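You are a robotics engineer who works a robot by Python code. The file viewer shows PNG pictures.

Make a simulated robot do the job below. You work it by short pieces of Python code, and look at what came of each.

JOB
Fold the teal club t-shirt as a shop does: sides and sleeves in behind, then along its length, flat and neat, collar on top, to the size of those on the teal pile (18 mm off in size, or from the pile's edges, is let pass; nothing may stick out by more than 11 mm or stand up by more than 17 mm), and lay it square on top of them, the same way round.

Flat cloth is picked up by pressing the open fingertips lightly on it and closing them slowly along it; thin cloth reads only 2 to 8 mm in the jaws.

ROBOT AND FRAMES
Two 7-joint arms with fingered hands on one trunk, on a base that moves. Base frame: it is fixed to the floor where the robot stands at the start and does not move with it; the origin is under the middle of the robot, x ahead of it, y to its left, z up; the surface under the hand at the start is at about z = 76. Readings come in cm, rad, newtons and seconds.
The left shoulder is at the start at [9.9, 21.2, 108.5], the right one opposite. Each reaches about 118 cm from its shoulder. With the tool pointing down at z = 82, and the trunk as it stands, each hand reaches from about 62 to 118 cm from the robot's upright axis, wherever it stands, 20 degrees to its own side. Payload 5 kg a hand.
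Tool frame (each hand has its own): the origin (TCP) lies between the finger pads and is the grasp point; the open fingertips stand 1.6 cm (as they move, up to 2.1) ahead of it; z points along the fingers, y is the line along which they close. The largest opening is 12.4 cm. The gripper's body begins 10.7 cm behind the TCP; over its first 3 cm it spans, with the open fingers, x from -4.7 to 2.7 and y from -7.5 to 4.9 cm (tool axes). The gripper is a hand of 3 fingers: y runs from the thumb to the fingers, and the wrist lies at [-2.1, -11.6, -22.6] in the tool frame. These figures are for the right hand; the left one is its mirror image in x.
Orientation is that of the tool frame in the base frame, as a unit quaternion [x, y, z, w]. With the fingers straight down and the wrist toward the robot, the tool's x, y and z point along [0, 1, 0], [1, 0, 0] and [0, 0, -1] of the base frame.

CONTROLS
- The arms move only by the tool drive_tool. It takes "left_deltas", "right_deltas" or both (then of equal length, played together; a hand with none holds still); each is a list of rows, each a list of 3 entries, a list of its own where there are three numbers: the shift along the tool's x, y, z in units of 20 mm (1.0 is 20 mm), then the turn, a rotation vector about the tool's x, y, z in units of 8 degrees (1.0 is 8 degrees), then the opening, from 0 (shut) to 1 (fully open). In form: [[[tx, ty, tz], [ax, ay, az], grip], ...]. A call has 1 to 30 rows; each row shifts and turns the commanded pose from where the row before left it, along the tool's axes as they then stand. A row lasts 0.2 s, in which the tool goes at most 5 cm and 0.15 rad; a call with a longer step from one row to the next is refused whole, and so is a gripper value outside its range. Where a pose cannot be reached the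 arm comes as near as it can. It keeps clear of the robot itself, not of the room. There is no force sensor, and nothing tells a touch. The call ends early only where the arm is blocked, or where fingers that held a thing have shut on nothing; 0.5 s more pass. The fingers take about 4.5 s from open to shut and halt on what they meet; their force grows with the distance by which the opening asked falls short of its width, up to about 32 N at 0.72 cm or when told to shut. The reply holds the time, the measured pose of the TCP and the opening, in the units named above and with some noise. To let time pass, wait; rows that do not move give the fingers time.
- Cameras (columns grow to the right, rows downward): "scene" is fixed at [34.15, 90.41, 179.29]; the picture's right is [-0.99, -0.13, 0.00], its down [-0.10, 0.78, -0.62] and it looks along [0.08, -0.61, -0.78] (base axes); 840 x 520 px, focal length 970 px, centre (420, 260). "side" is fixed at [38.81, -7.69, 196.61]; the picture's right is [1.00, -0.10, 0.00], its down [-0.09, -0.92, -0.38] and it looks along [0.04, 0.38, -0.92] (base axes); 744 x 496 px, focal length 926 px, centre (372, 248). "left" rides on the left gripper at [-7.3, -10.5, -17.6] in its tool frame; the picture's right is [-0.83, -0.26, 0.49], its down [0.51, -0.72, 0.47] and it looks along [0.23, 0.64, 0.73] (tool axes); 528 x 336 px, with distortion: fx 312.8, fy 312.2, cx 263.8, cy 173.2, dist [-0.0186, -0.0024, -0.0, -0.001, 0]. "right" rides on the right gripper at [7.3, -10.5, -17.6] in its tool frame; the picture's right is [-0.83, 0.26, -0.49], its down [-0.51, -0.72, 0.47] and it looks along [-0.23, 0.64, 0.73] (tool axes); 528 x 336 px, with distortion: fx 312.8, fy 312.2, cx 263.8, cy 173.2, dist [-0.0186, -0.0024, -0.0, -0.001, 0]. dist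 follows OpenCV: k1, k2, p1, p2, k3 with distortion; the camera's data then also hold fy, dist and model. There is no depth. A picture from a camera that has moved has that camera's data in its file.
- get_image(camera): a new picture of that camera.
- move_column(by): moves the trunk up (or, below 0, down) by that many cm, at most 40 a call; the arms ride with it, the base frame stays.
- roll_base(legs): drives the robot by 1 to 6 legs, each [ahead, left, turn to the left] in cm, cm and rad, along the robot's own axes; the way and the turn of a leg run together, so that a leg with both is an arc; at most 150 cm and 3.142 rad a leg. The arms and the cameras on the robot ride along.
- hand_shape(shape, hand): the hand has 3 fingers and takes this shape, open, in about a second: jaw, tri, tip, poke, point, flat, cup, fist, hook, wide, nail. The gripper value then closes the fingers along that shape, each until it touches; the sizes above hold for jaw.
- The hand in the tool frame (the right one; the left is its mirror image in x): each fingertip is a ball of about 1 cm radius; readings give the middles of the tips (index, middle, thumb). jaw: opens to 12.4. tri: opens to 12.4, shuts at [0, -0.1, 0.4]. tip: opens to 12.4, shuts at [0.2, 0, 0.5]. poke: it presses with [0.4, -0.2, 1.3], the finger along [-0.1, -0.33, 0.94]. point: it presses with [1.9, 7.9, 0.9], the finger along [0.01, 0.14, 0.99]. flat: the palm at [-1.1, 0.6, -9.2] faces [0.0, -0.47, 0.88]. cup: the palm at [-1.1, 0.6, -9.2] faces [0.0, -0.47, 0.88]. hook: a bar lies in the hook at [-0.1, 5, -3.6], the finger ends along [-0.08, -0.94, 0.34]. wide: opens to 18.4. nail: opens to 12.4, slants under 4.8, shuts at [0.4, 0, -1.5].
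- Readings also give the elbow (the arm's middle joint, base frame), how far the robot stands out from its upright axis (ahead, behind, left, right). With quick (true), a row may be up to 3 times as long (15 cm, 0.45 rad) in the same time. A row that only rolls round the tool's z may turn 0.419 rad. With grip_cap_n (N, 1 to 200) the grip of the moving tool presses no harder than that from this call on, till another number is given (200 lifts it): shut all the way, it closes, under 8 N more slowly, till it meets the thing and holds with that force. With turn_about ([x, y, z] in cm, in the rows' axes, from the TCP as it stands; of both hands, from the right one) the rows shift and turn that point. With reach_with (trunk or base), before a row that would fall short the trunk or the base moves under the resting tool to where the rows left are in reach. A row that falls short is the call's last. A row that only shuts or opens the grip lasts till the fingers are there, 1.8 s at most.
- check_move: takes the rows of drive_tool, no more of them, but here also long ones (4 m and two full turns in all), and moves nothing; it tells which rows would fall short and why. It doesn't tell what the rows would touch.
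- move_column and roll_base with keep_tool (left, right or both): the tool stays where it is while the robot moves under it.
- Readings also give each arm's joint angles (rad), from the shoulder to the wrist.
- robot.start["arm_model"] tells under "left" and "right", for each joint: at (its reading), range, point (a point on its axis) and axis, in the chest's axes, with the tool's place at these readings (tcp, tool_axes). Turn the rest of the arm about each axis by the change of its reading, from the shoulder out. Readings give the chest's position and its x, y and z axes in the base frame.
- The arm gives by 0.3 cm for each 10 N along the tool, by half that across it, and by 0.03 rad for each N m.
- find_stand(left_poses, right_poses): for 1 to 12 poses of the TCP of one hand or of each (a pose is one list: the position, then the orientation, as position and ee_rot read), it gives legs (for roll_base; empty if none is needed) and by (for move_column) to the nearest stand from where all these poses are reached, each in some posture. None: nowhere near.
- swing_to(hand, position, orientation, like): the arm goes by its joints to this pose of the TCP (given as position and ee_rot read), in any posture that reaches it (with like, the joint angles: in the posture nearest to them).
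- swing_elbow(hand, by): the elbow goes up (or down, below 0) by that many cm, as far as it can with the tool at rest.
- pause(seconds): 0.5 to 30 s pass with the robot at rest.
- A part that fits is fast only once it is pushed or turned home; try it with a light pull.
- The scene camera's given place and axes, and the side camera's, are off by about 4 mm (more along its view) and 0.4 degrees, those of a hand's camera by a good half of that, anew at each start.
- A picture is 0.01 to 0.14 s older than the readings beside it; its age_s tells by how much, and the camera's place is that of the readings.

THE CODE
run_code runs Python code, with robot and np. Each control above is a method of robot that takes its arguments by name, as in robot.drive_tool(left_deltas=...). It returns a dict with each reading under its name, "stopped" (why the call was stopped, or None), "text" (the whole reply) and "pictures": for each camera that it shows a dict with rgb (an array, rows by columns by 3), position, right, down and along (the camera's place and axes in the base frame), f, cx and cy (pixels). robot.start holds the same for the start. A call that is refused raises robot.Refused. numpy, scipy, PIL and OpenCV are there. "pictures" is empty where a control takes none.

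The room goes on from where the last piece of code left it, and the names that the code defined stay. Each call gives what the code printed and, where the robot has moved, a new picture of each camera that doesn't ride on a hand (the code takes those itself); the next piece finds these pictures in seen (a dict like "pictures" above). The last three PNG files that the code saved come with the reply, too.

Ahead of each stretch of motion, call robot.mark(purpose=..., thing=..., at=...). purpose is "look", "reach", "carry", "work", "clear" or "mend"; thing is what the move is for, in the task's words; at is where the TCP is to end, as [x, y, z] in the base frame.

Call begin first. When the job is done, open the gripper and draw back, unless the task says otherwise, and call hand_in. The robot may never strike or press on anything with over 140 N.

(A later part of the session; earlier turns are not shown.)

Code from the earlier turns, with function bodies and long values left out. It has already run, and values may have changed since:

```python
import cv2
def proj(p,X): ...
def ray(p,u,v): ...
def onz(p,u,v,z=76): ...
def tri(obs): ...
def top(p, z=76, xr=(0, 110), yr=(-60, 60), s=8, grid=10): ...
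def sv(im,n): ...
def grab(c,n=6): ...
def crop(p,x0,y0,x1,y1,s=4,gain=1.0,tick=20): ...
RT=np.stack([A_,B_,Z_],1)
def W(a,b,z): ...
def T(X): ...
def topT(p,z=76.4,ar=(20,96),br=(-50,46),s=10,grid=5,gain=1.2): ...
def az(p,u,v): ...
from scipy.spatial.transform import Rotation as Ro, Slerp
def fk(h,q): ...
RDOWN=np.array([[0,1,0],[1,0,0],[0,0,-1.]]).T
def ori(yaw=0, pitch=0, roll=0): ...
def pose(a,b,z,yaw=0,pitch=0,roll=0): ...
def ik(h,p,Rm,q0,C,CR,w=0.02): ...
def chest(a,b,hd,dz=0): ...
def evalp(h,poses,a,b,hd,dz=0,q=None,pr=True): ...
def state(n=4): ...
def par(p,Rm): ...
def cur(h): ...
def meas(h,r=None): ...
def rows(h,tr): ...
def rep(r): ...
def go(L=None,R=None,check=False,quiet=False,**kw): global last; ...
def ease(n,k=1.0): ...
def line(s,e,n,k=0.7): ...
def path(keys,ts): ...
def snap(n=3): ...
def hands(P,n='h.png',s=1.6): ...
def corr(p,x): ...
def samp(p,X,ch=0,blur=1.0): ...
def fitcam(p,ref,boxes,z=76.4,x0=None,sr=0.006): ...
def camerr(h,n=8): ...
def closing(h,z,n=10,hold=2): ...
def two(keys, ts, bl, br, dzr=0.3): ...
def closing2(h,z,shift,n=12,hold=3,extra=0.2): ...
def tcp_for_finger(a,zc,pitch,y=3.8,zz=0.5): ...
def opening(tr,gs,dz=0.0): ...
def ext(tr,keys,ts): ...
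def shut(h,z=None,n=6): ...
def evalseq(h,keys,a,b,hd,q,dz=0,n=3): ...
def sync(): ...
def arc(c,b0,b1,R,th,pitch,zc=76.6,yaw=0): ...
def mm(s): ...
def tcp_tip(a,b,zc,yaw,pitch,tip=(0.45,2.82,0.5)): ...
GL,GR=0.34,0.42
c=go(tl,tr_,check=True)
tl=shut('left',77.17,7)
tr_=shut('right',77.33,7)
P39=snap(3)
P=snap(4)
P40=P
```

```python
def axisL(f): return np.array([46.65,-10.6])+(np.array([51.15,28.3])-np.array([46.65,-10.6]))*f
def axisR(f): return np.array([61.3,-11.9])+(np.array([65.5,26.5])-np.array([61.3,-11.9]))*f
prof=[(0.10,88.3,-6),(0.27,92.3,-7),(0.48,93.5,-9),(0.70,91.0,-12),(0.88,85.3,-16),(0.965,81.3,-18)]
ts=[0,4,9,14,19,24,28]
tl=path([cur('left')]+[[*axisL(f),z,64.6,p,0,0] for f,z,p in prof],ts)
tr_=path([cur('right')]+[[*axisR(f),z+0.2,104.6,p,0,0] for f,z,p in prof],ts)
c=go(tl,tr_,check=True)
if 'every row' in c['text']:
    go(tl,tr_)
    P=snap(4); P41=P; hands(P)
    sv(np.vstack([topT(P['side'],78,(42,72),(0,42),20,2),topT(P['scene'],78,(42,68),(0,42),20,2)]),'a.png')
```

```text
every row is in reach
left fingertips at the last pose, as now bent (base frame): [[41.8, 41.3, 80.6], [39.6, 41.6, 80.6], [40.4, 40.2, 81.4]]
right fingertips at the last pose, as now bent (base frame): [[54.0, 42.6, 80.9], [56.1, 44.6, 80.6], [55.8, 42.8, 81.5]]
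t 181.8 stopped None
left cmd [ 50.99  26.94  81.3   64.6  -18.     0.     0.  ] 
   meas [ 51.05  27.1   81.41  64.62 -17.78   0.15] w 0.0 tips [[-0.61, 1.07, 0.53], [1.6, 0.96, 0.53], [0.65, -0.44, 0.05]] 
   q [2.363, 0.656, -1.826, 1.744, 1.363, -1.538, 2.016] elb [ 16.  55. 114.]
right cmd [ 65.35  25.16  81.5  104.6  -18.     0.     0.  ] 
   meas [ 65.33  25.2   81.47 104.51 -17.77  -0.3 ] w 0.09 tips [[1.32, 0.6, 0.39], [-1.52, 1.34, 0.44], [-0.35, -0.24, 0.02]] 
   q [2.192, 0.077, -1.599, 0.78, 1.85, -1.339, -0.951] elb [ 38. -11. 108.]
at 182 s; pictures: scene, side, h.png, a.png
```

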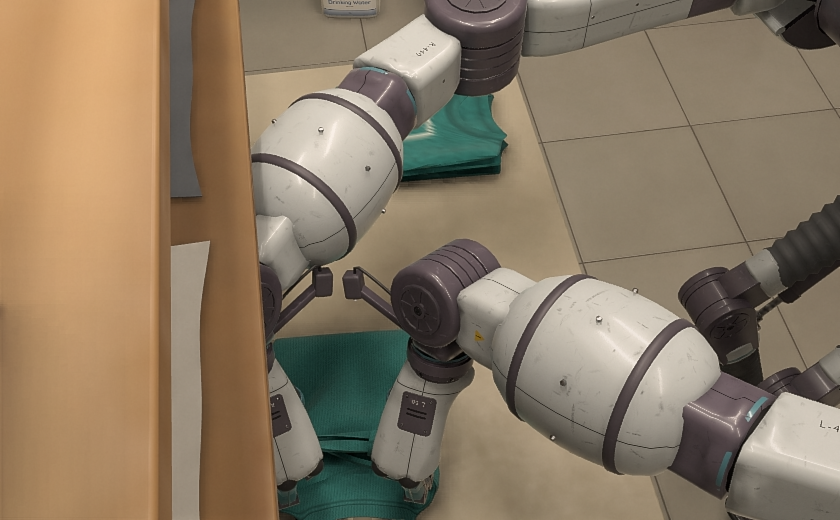

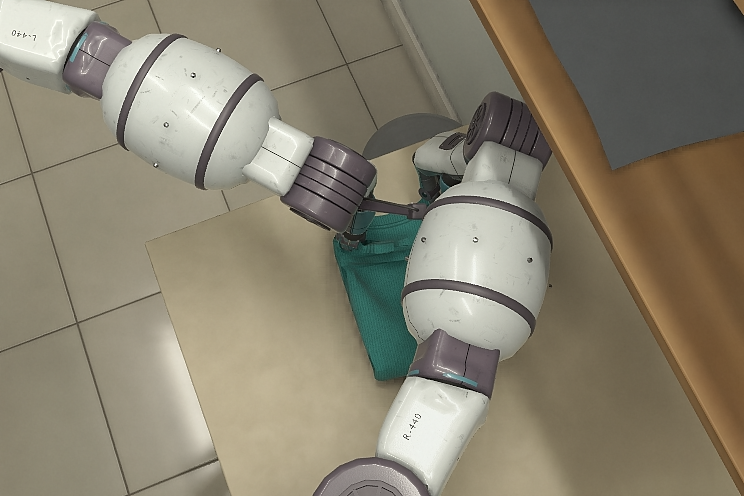

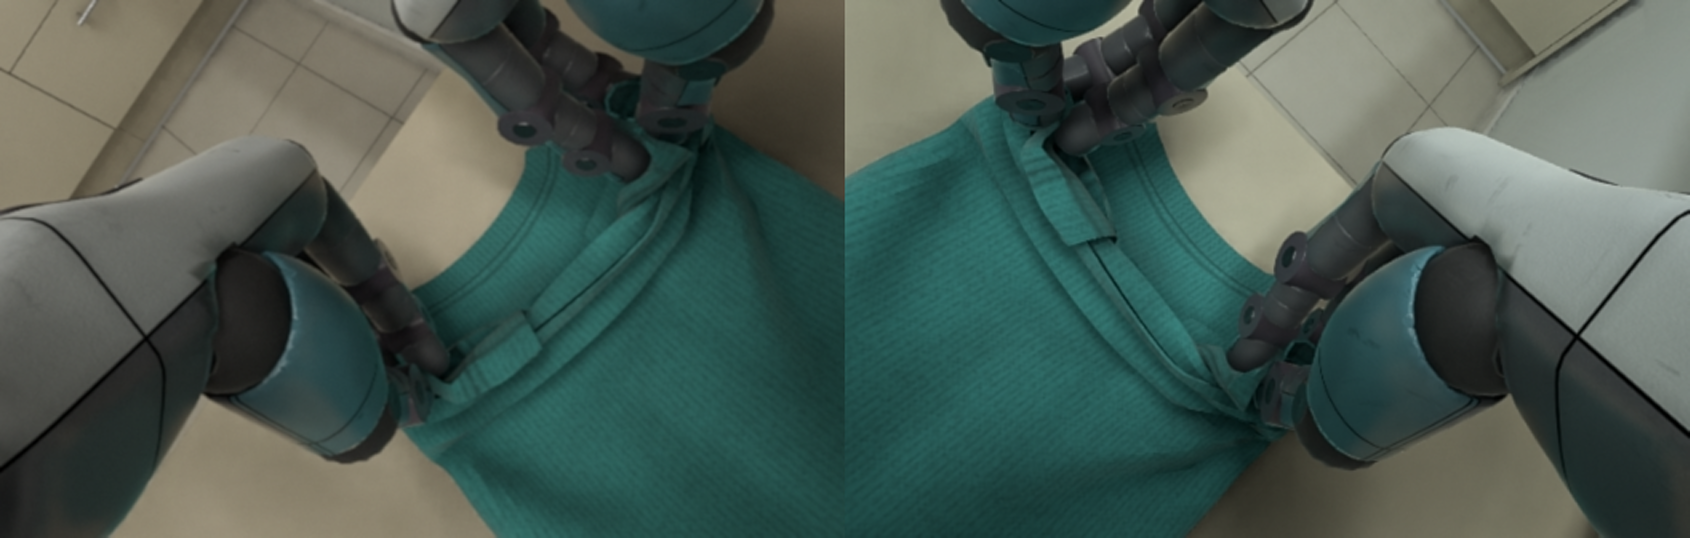

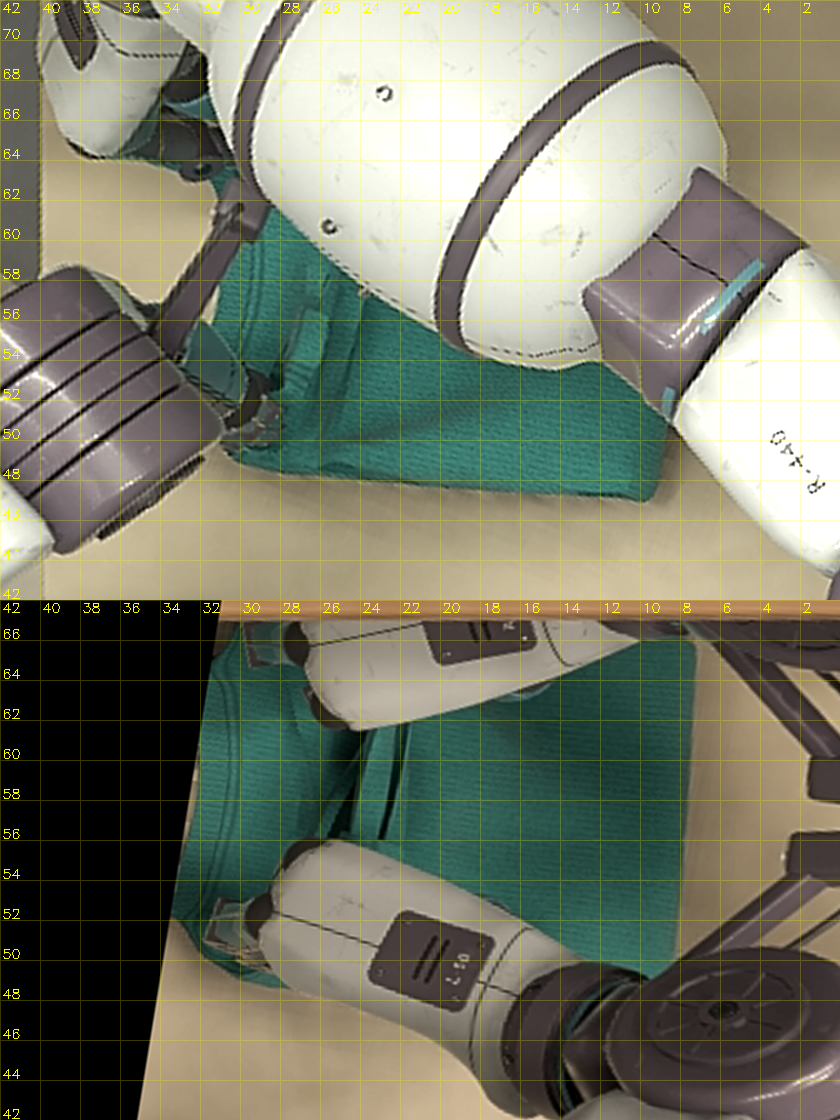

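```python
tl=line(cur('left'),[*axisL(0.985),80.3,64.6,-18,0,0],4); tr_=line(cur('right'),[*axisR(0.99),80.4,104.6,-18,0,0],4)
go(tl,tr_,quiet=True)
robot.mark(purpose="clear",thing="teal club t-shirt, hem",at=[float(x) for x in W(65,22,87)])
tl=opening(tl,[0.13,0.13,0.17,0.21,0.25],0.4); tr_=opening(tr_,[0.13,0.13,0.17,0.21,0.25],0.4)
tl=ext(tl,[[*axisL(1.0),83.5,64.6,-16,0,0.29],[*axisL(0.97),86.5,64.6,-12,0,0.33],[48.5,12,87,64.6,-4,0,0.42]],[4,7,15])
tr_=ext(tr_,[[*axisR(1.005),83.6,104.6,-16,0,0.29],[*axisR(0.975),86.6,104.6,-12,0,0.33],[64.2,10,87,104.6,-4,0,0.42]],[4,7,15])
c=go(tl,tr_,check=True)
if 'every row' in c['text']:
    go(tl,tr_)
    P=snap(4); P42=P; hands(P)
    sv(np.vstack([topT(P['side'],78,(42,72),(0,42),20,2),topT(P['scene'],78,(42,68),(0,42),20,2)]),'a.png')
```

```text
every row is in reach
left fingertips at the last pose, as now bent (base frame): [[43.7, 26.4, 86.5], [41.6, 26.7, 86.5], [42.4, 25.2, 87.0]]
right fingertips at the last pose, as now bent (base frame): [[57.1, 27.8, 86.5], [59.3, 29.9, 86.4], [59.0, 28.0, 87.0]]
t 189.4 stopped None
left cmd [48.5  12.   87.   64.6  -4.   -0.    0.42] 
   meas [48.52 12.08 87.08 64.94 -3.71  0.42] w 5.0 tips [[-0.87, 3.57, 0.52], [1.56, 3.6, 0.46], [0.02, -3.72, 0.36]] 
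   q [2.457, 0.354, -1.829, 1.822, 1.356, -1.77, 2.344] elb [ 24.  43. 119.]
right cmd [ 64.2   10.    87.   104.6   -4.     0.     0.42] 
   meas [ 64.08  10.02  87.   104.65  -3.95  -0.08] w 5.08 tips [[0.84, 3.67, 0.58], [-1.58, 3.5, 0.54], [-0.06, -3.7, 0.4]] 
   q [2.176, 0.501, -1.478, 1.19, 1.991, -1.297, -0.984] elb [ 38. -31. 108.]
at 189 s; pictures: scene, side, h.png, a.png
```

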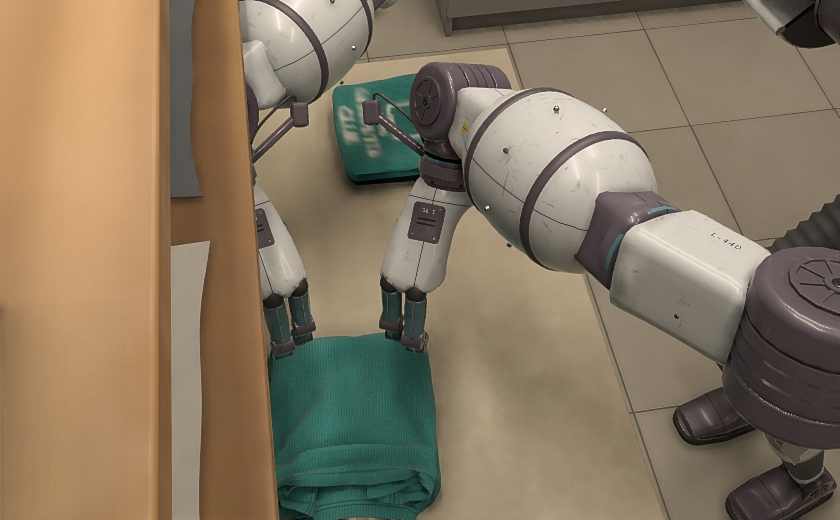

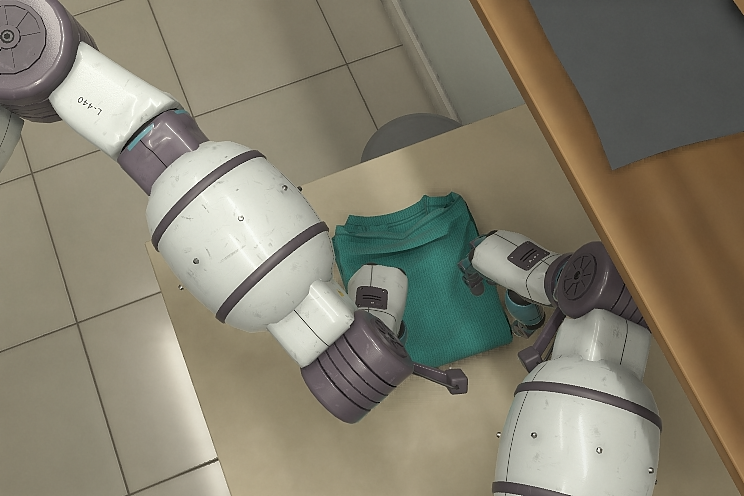

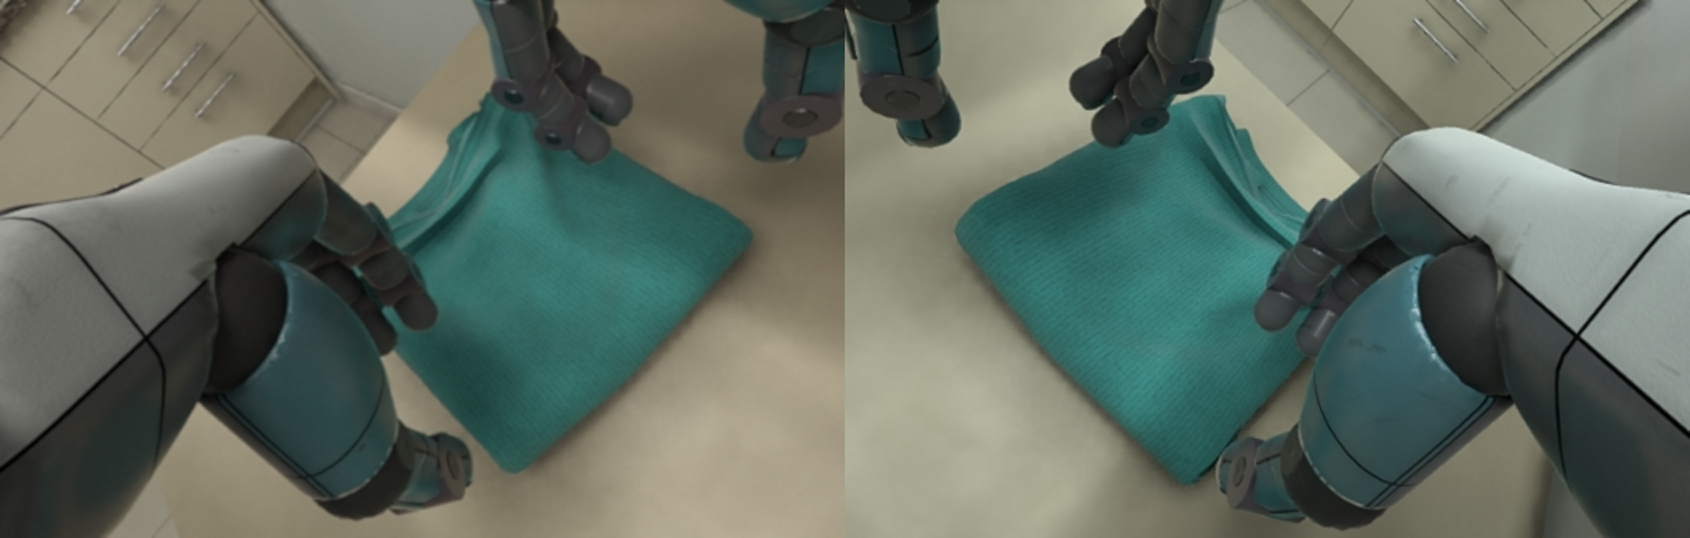

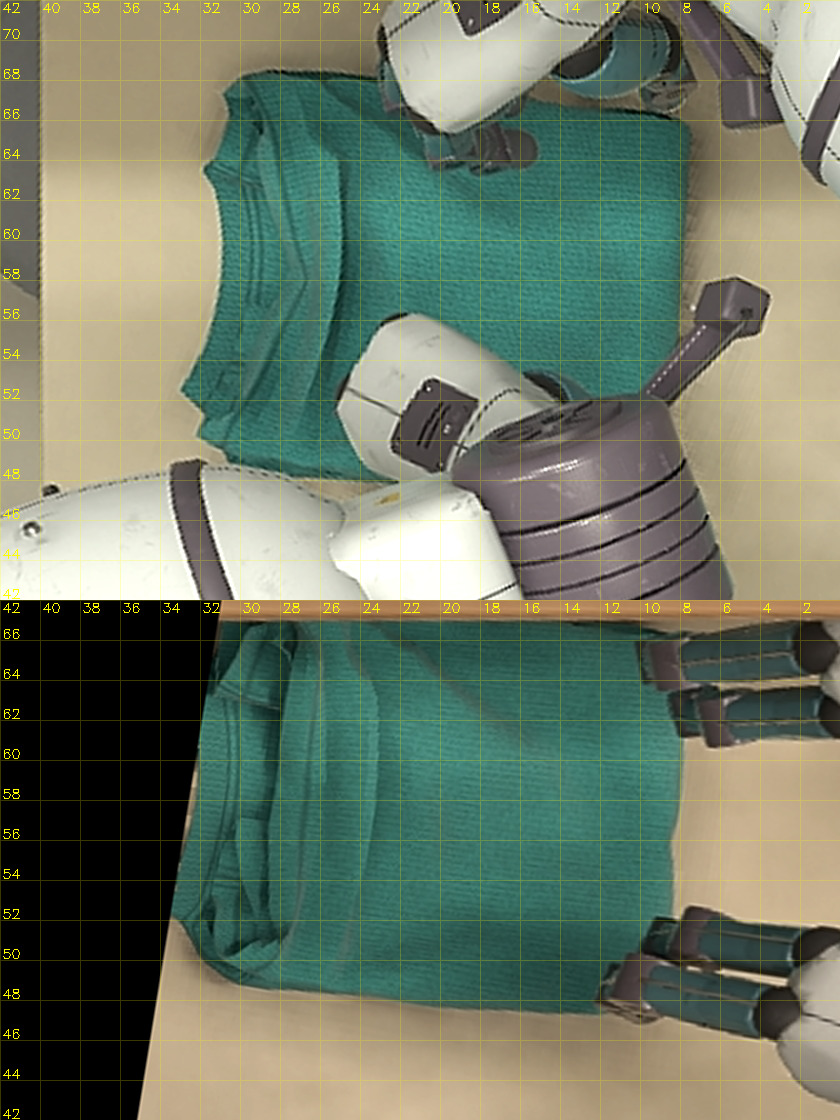

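```python
P=snap(8); P42=P
sv(np.hstack([crop(P['scene'],265,400,450,520,4,1.6),crop(P['side'],325,180,495,300,4,1.6)]),'a.png')
sv(np.hstack([topT(P['left'],77.0,(42,72),(2,34),22,2,1.4),topT(P['right'],77.2,(42,72),(2,34),22,2,1.4)]),'b.png')
for nm,o in [('fold far corner',[(P['left'],470,147),(P['right'],213,303)]),('fold near corner',[(P['left'],321,295),(P['right'],70,143)])]:
    X,e=tri(o); print(nm,T(X).round(1),e)
```

```text
fold far corner [66.9  8.5 73.2] [array([0.2, 0.2]), array([ 0.2, -0.2])]
fold near corner [46.7 10.2 75.7] [array([1.1, 1.3]), array([ 1.5, -0.9])]
at 189 s; pictures: a.png, b.png
```

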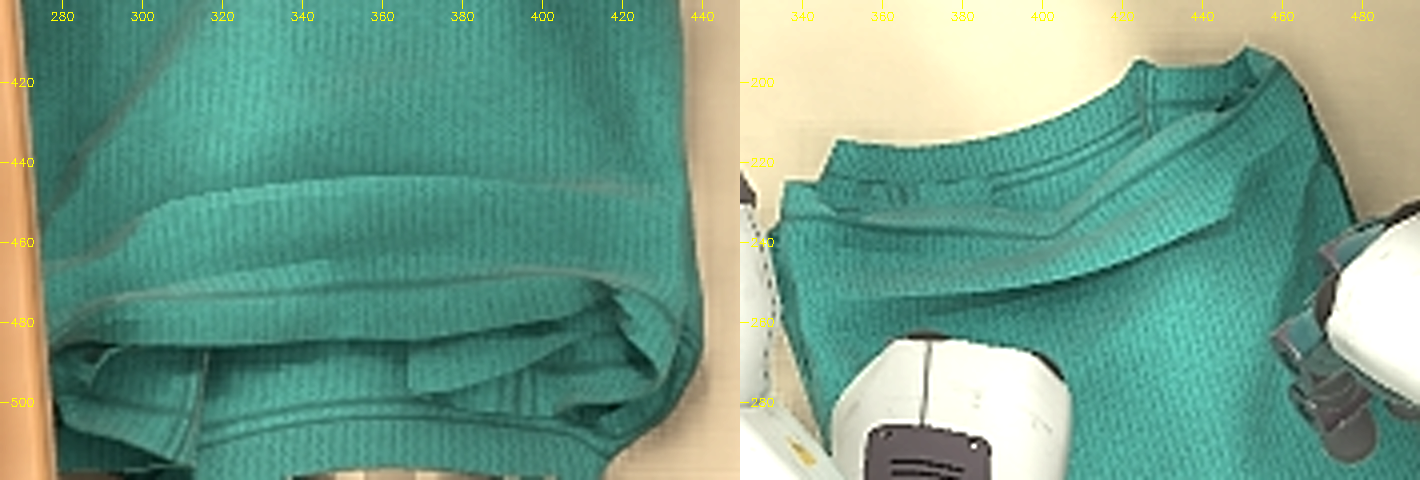

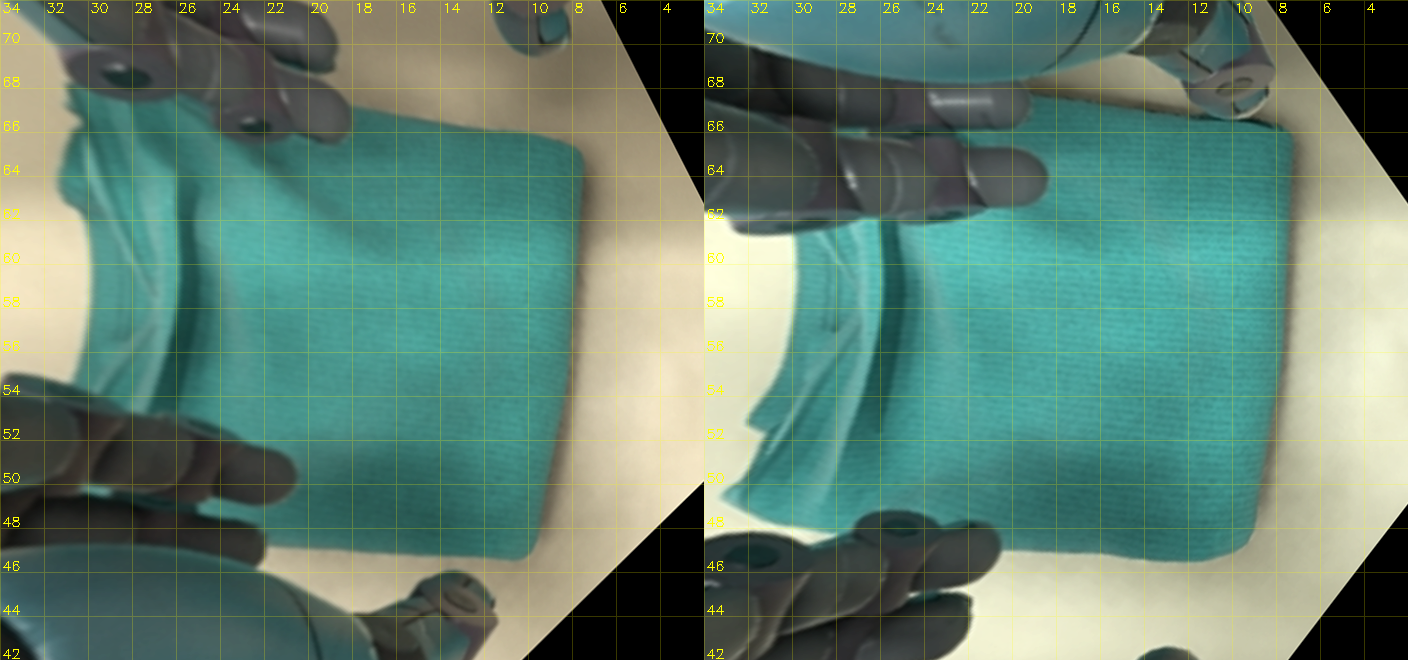

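```python
print(cur('left'),cur('right'))
P=snap(2)
hands(P)
sv(P['scene']['rgb'],'s.png')
sv(P['side']['rgb'],'d.png')
```

```text
[48.5  12.   87.   64.6  -4.   -0.    0.42] [ 64.2   10.    87.   104.6   -4.     0.     0.42]
at 189 s; pictures: h.png, s.png, d.png
```

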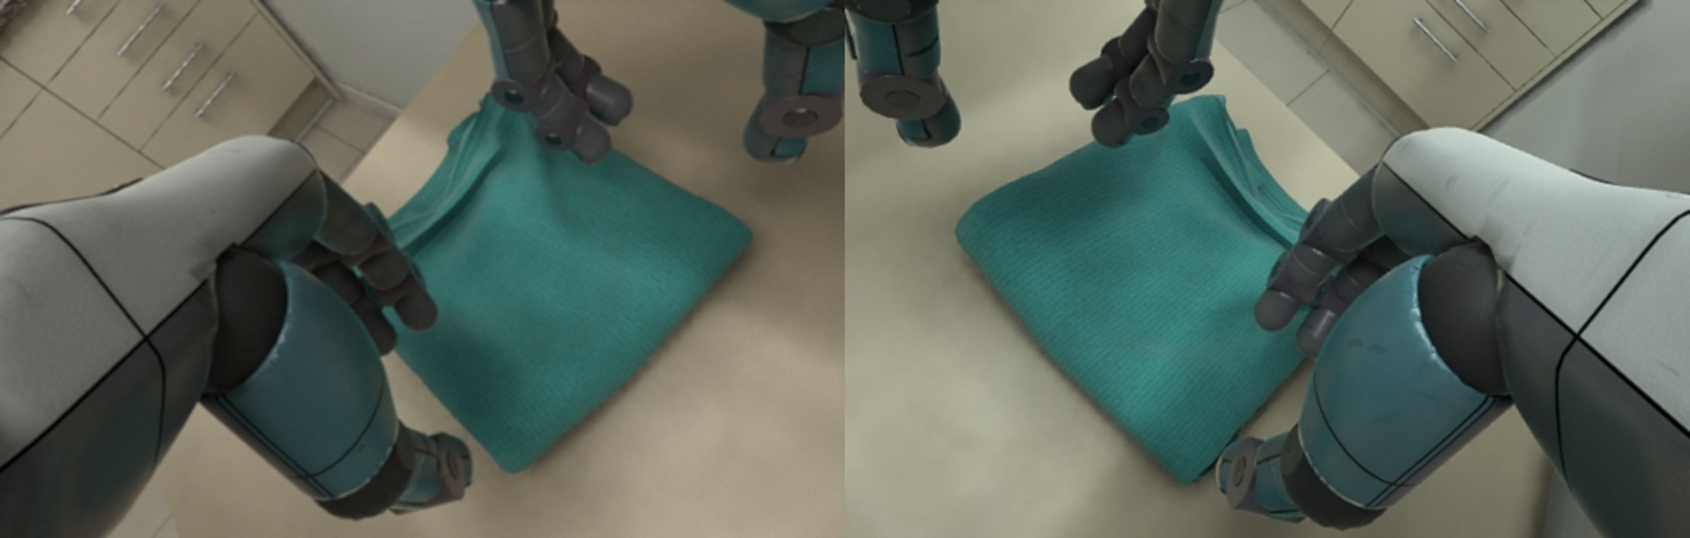

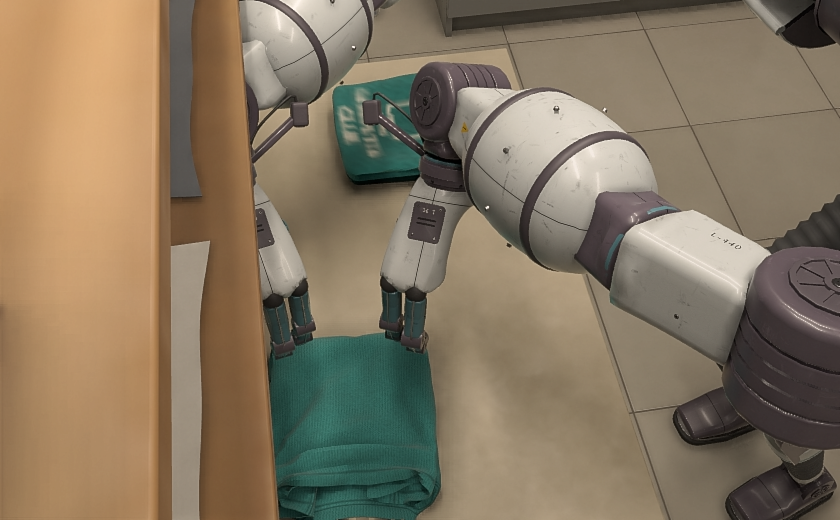

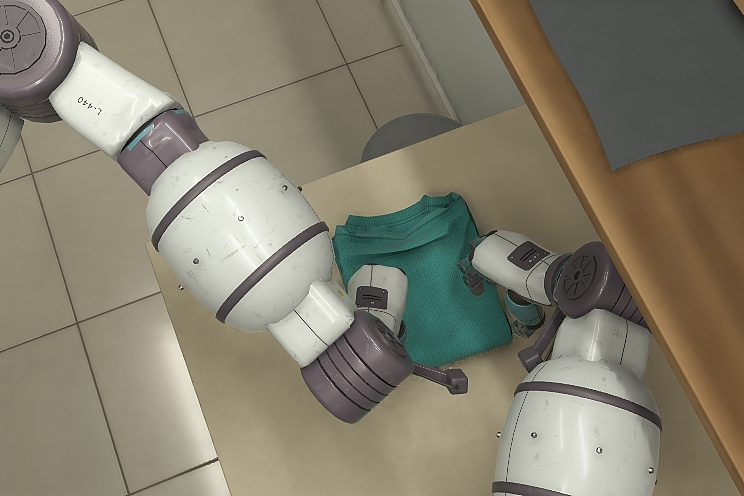

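```python
def tips(h,v):
    a,b,z,yaw,pitch,roll,g=v
    Rm=ori(yaw,pitch,roll); p=W(a,b,z); s=-1 if h=='left' else 1
    y=1+6.15*g
    return [T(p+Rm@np.array([s*x,yy,0.5])) for x,yy in((0.85,y),(-1.6,y),(0,-y-0.05))]
gl=[48.9,11.7,77.15,65.6,1,0,0.42]; gr=[63.6,9.6,77.4,103.6,1,0,0.42]
ims=[]
ar=(40,74);br=(0,36);s=22
for h,v in(('left',gl),('right',gr)):
    im=topT(P[h],77.0,ar,br,s,5,1.3)
    for t in tips(h,v):
        print(h,np.round(t,1)); cv2.circle(im,(int((br[1]-t[1])*s),int((ar[1]-t[0])*s)),s,(255,0,0),1)
    ims.append(im)
sv(np.hstack(ims),'t.png')
```

```text
left [51.2 14.6 76.7]
left [48.9 15.6 76.7]
left [47.4  8.4 76.6]
right [61.9 12.9 77. ]
right [64.3 13.5 77. ]
right [64.5  6.1 76.8]
at 189 s; pictures: t.png
```

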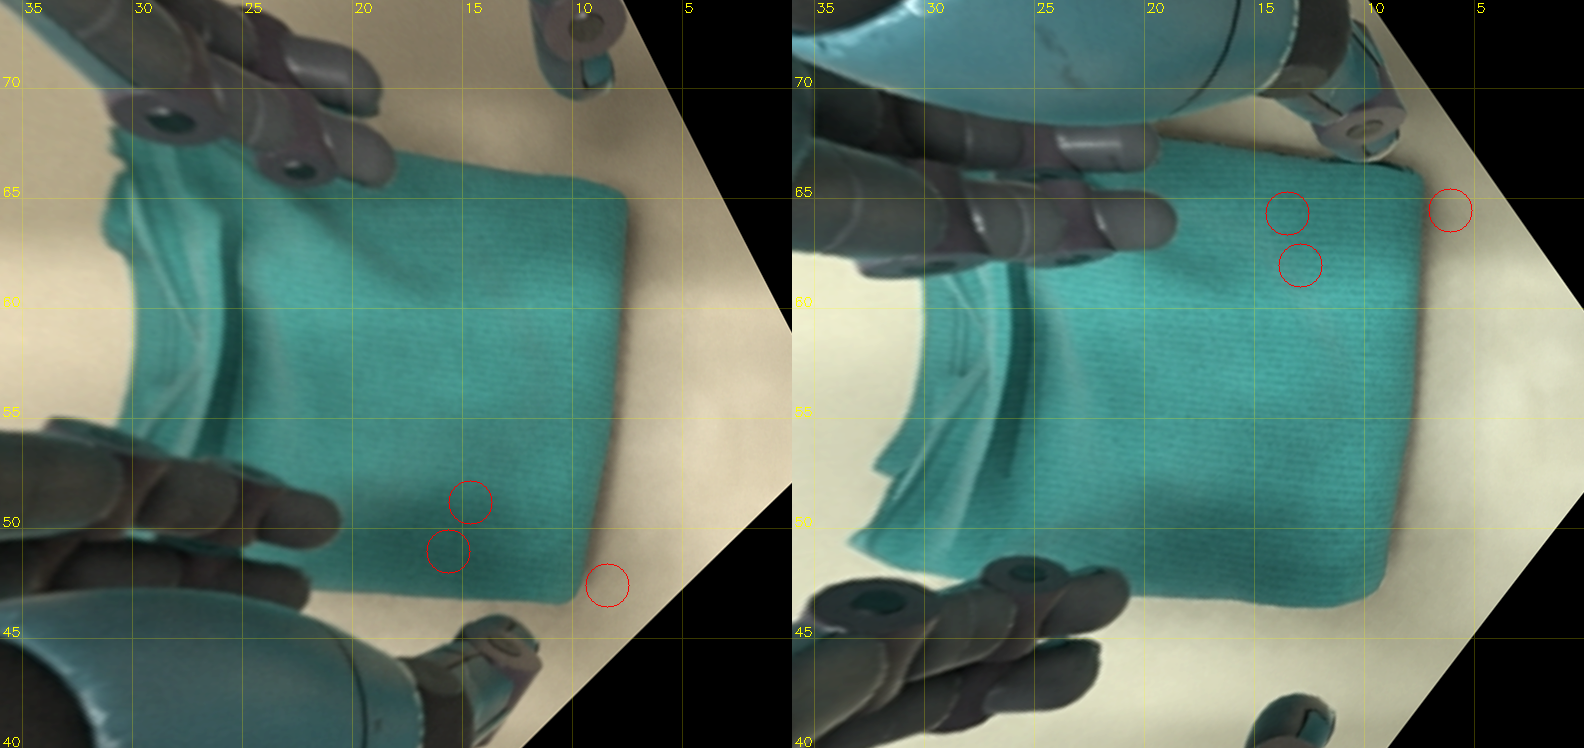

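```python
gl=np.array([49.1,11.55,77.17,65.0,1,0,0.42]); gr=np.array([63.4,9.55,77.42,104.5,1,0,0.42])
def desc(h,g):
    m=g.copy(); m[2]+=2.0
    return path([cur(h),m,g],[0,5,9])
L=desc('left',gl); R=desc('right',gr)
r=go(L,R,check=True)
```

```text
every row is in reach
left fingertips at the last pose, as now bent (base frame): [[45.1, 28.8, 76.8], [42.6, 29.0, 76.8], [43.1, 21.7, 76.8]]
right fingertips at the last pose, as now bent (base frame): [[55.2, 30.0, 77.0], [57.4, 31.2, 76.9], [59.9, 24.3, 76.9]]
at 189 s; pictures: scene, side
```

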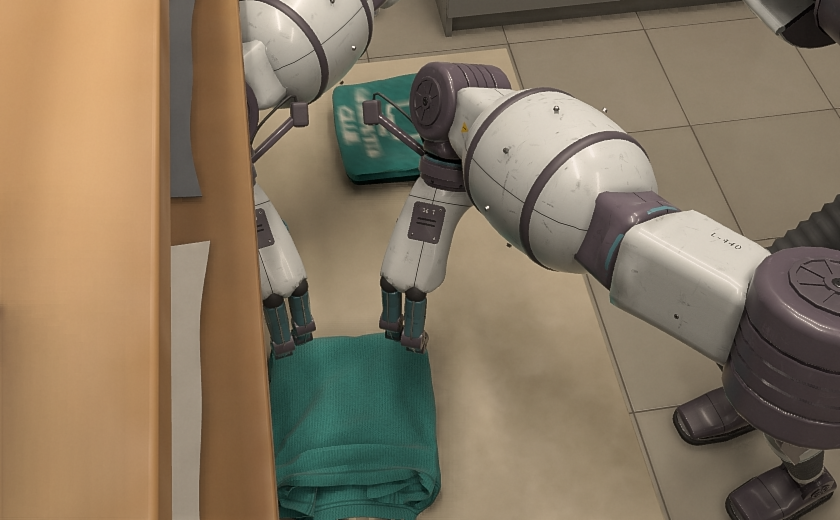

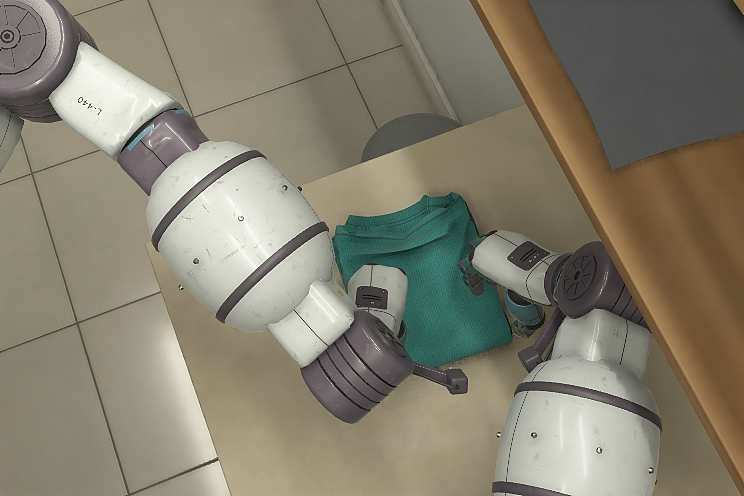

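```python
robot.mark(purpose='reach',thing='teal club t-shirt, fold end corners',at=list(W(*gl[:3])))
r=go(L,R)
print(meas('left'),meas('right'))
P=snap(2); hands(P)
```

```text
t 191.8 stopped None
left cmd [49.1  11.55 77.17 65.    1.    0.    0.42] 
   meas [49.12 11.73 77.74 65.04  1.84  0.02] w 5.19 tips [[-0.96, 3.56, 0.42], [1.48, 3.69, 0.38], [0.02, -3.72, 0.36]] 
   q [2.36, 0.281, -1.939, 1.796, 1.208, -1.742, 2.442] elb [ 26.  40. 115.]
right cmd [ 63.4    9.55  77.42 104.5    1.     0.     0.42] 
   meas [ 63.29   9.6   77.81 104.4    1.53  -0.07] w 5.21 tips [[0.9, 3.47, 0.53], [-1.53, 3.55, 0.45], [-0.06, -3.7, 0.4]] 
   q [2.025, 0.538, -1.442, 1.206, 1.995, -1.187, -1.079] elb [ 37. -33. 101.]
[49.12227575 11.72889274 77.74       65.03863761  1.8375406   0.01778061] [ 63.28754059   9.59850023  77.81       104.40435981   1.5278453   -0.06824917]
at 192 s; pictures: scene, side, h.png
```

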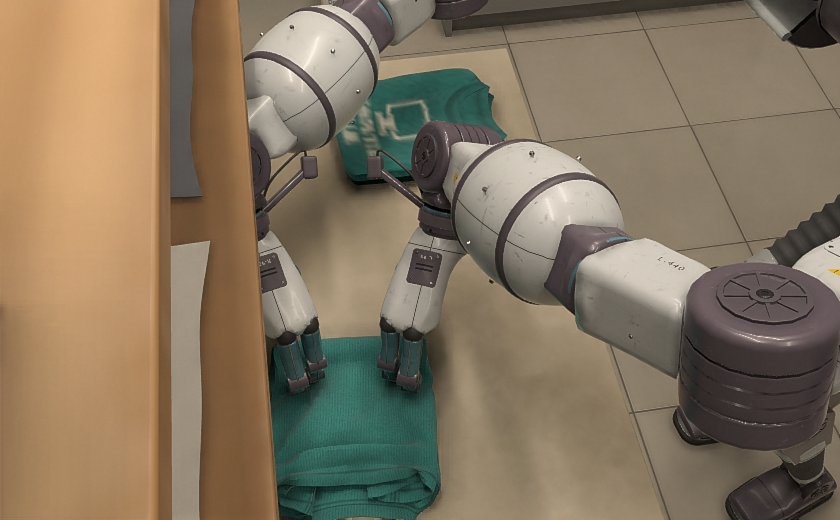

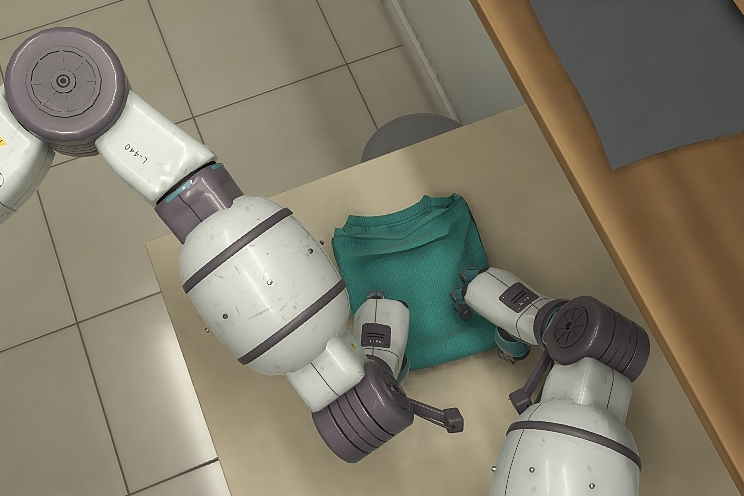

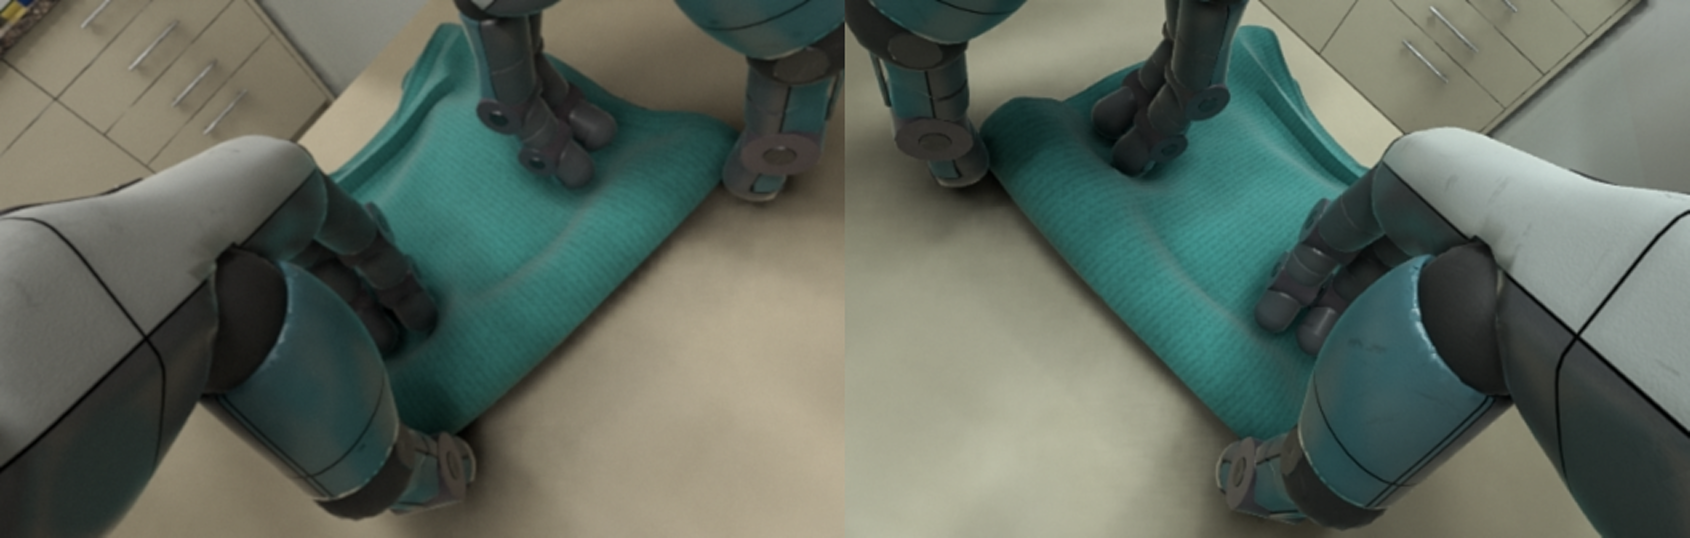

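```python
robot.mark(purpose='work',thing='teal club t-shirt, pinch the fold end',at=list(W(*gl[:3])))
r=go(shut('left',77.3,7),shut('right',77.5,7))
P=snap(2); hands(P)
```

```text
t 196.0 stopped None
left cmd [49.1  11.55 77.3  65.    1.    0.    0.  ] 
   meas [49.12 11.82 77.75 65.04  1.61  0.  ] w 1.43 tips [[-0.92, 1.5, 0.41], [1.57, 1.55, 0.26], [-0.26, -0.93, 0.11]] 
   q [2.358, 0.284, -1.936, 1.796, 1.21, -1.74, 2.44] elb [ 26.  40. 114.]
right cmd [ 63.4    9.55  77.5  104.5    1.     0.     0.  ] 
   meas [ 63.25   9.71  77.81 104.51   1.31  -0.01] w 1.5 tips [[0.88, 1.61, 0.35], [-1.5, 1.61, 0.3], [0.17, -0.69, 0.0]] 
   q [2.026, 0.534, -1.443, 1.206, 1.995, -1.19, -1.077] elb [ 37. -33. 101.]
at 196 s; pictures: scene, side, h.png
```

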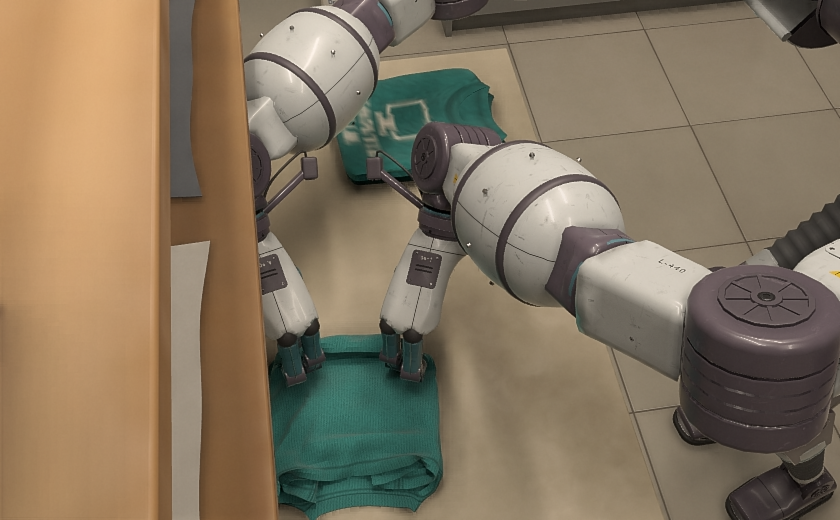

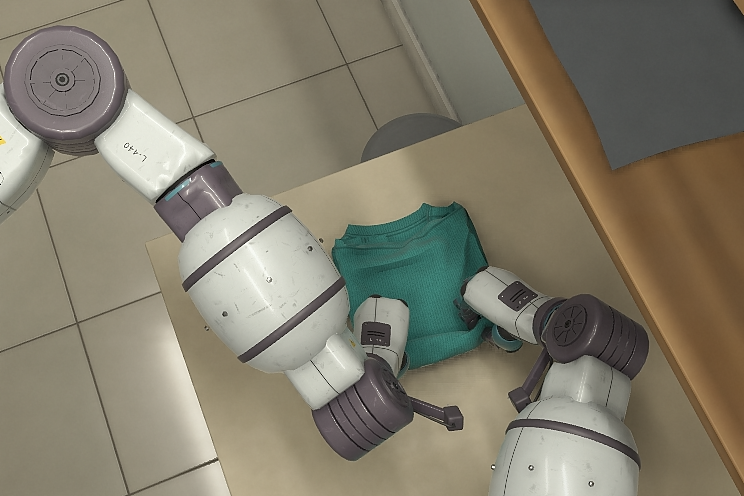

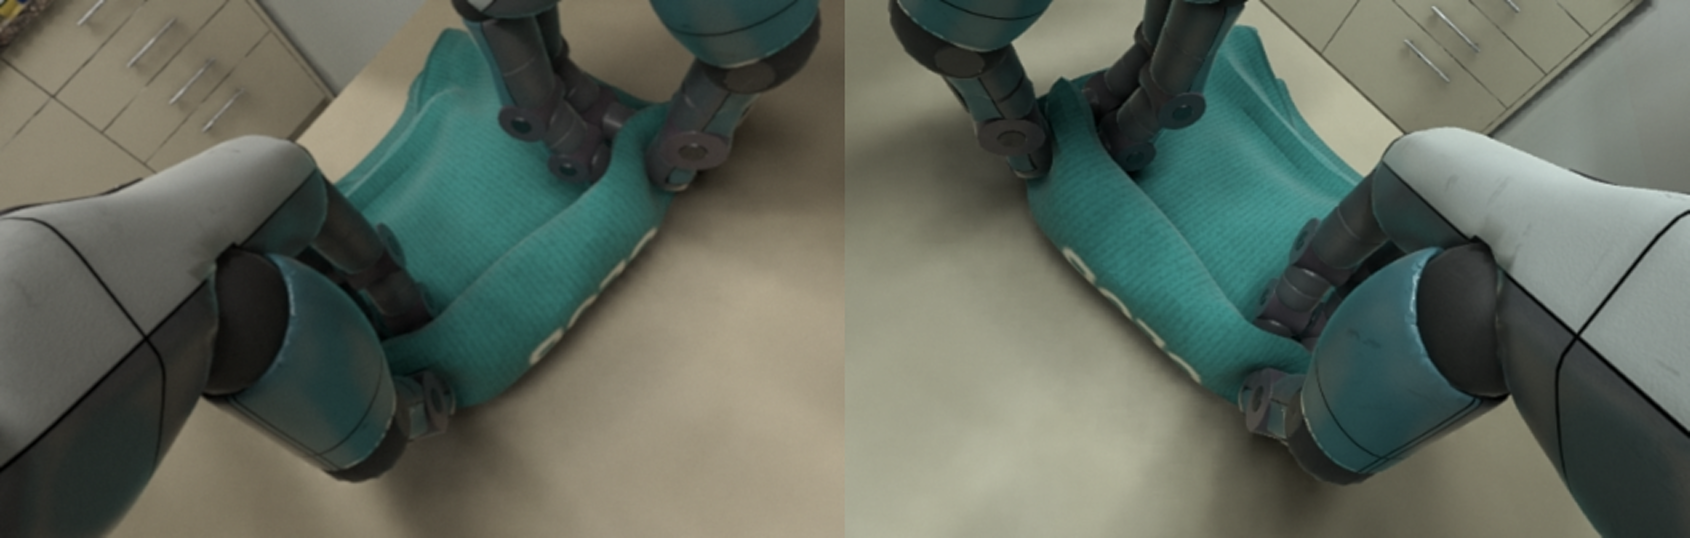

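```python
def pair(v):
    a,b,z,psi,pit,hd,tl,tr_=v
    s,c=np.sin(np.radians(psi)),np.cos(np.radians(psi))
    out=[]
    for sg,toe,dz in((1,tl,-0.1),(-1,tr_,0.1)):
        Rm=RT@Ro.from_euler('z',psi,degrees=True).as_matrix()@Ro.from_euler('y',-pit,degrees=True).as_matrix()@Ro.from_euler('z',toe,degrees=True).as_matrix()@RDOWN
        p=W(a-sg*s*hd,b+sg*c*hd,z+dz)
        out.append(np.r_[par(p,Rm),0])
    return out
def pairs(tr):
    o=[pair(v) for v in tr]; return np.array([x[0] for x in o]),np.array([x[1] for x in o])
v0=np.array([56.25,10.55,77.4,82.04,1,7.22,-17.04,22.46])
print(pair(v0))
keys=[v0,[55.5,12,84,80,0,7.17,-17.3,22.2],[50.5,15.5,93.5,64,0,7.15,-18,21.5],[44,15,102,46,0,7.12,-19,20.5],[38,4,106,25,-3,7.1,-19.5,20],[31.5,-15,107,7,-6,7.1,-19.5,20],[29,-27.8,106.5,0,-8,7.1,-19.5,20]]
tr=path(keys,[0,4,9,14,19,24,30])
L,R=pairs(tr)
r=go(L,R,check=True)
```

```text
[array([49.09956478, 11.54983809, 77.3       , 64.99755473,  0.95609624,  0.29306646,  0.        ]), array([ 63.40043522,   9.55016191,  77.5       , 104.50308135,   0.92413962,  -0.38207148,   0.        ])]
every row is in reach
left fingertips at the last pose, as now bent (base frame): [[35.2, -12.5, 105.8], [35.3, -10.0, 105.8], [32.9, -11.6, 106.4]]
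right fingertips at the last pose, as now bent (base frame): [[38.5, -23.5, 106.1], [39.9, -25.4, 106.0], [37.2, -25.4, 106.7]]
at 196 s; pictures: scene, side
```

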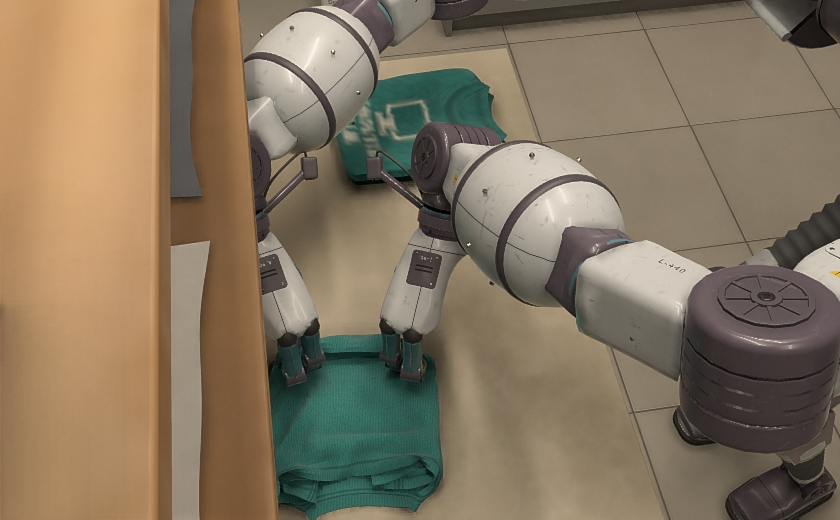

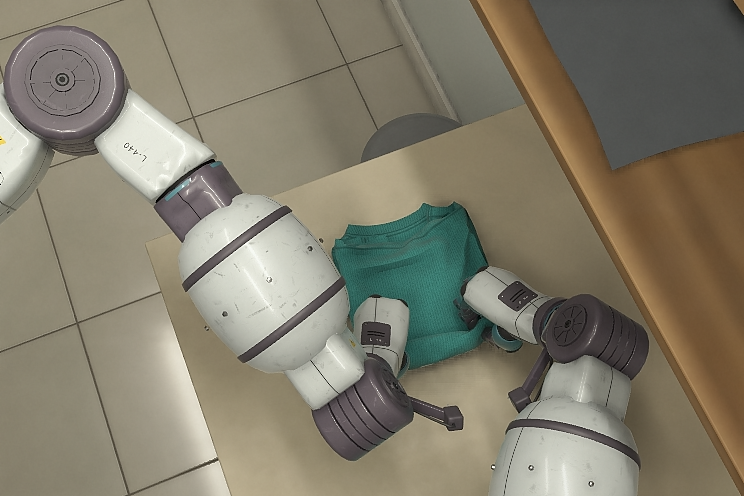

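```python
keys=[v0,[55.6,11.8,83,80.5,0.5,7.18,-17.3,22.2],[50.5,15.5,93,65,0,7.15,-18,21.5],[44.5,15.5,101,47,0,7.12,-19,20.5],[42,12.5,104.5,39,-1,7.1,-19.3,20.2]]
tr=path(keys,[0,5,11,17,22])
L,R=pairs(tr)
ok=True
for v in R:
    w=T(W(*v[:3])+ori(*v[3:6])@np.array([-2.1,-11.6,-22.6]))
    d=np.hypot(max(63-w[0],0),max(128-w[2],0))
    print(np.round(w,1),round(d,1)); ok&=d>9
print(ok)
if ok:
    robot.mark(purpose='carry',thing='teal club t-shirt, lift the folded packet',at=list(W(*L[-1,:3])))
    r=go(L,R); vcur=tr[-1].copy()
    P=snap(2); hands(P)
```

```text
[ 68.2  -1.4 100.9] 27.1
[ 68.1  -1.2 101.9] 26.1
[ 67.9  -1.  103.1] 24.9
[ 67.6  -0.7 104.3] 23.7
[ 67.2  -0.4 105.6] 22.4
[ 66.6  -0.1 107.1] 20.9
[ 65.4   0.3 108.8] 19.2
[ 63.8   0.6 110.6] 17.4
[ 62.    0.9 112.4] 15.7
[ 60.1   1.  114.1] 14.2
[ 58.4   0.8 115.7] 13.1
[ 56.6   0.4 117.2] 12.6
[ 54.6   0.  118.7] 12.6
[ 52.5  -0.3 120.1] 13.1
[ 50.5  -0.6 121.5] 14.1
[ 48.7  -0.8 122.7] 15.3
[ 47.2  -0.9 123.7] 16.4
[ 46.   -1.1 124.6] 17.3
[ 44.9  -1.6 125.4] 18.3
[ 44.   -2.2 126.2] 19.1
[ 43.2  -3.  126.8] 19.8
[ 42.6  -3.8 127.4] 20.4
True
t 201.0 stopped None
left cmd [ 37.53  18.02 104.4   19.7   -0.94  -0.33   0.  ] 
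   meas [ 37.63  18.03 104.52  19.81  -1.23  -0.11] w 0.59 tips [[-0.25, 1.42, 0.48], [1.55, 0.98, 0.34], [-0.1, -1.03, 0.24]] 
   q [2.672, 0.754, -1.618, 2.21, 1.382, -1.595, 1.58] elb [  9.  57. 125.]
right cmd [ 46.47   6.98 104.6   59.2   -0.94   0.35   0.  ] 
   meas [ 46.46   6.98 104.53  59.29  -0.97   0.34] w 0.68 tips [[0.99, 1.4, 0.53], [-1.48, 1.36, 0.36], [0.02, -0.76, 0.18]] 
   q [2.525, 0.824, -1.548, 1.963, 1.66, -1.127, 0.372] elb [ 31. -46. 120.]
at 201 s; pictures: scene, side, h.png
```

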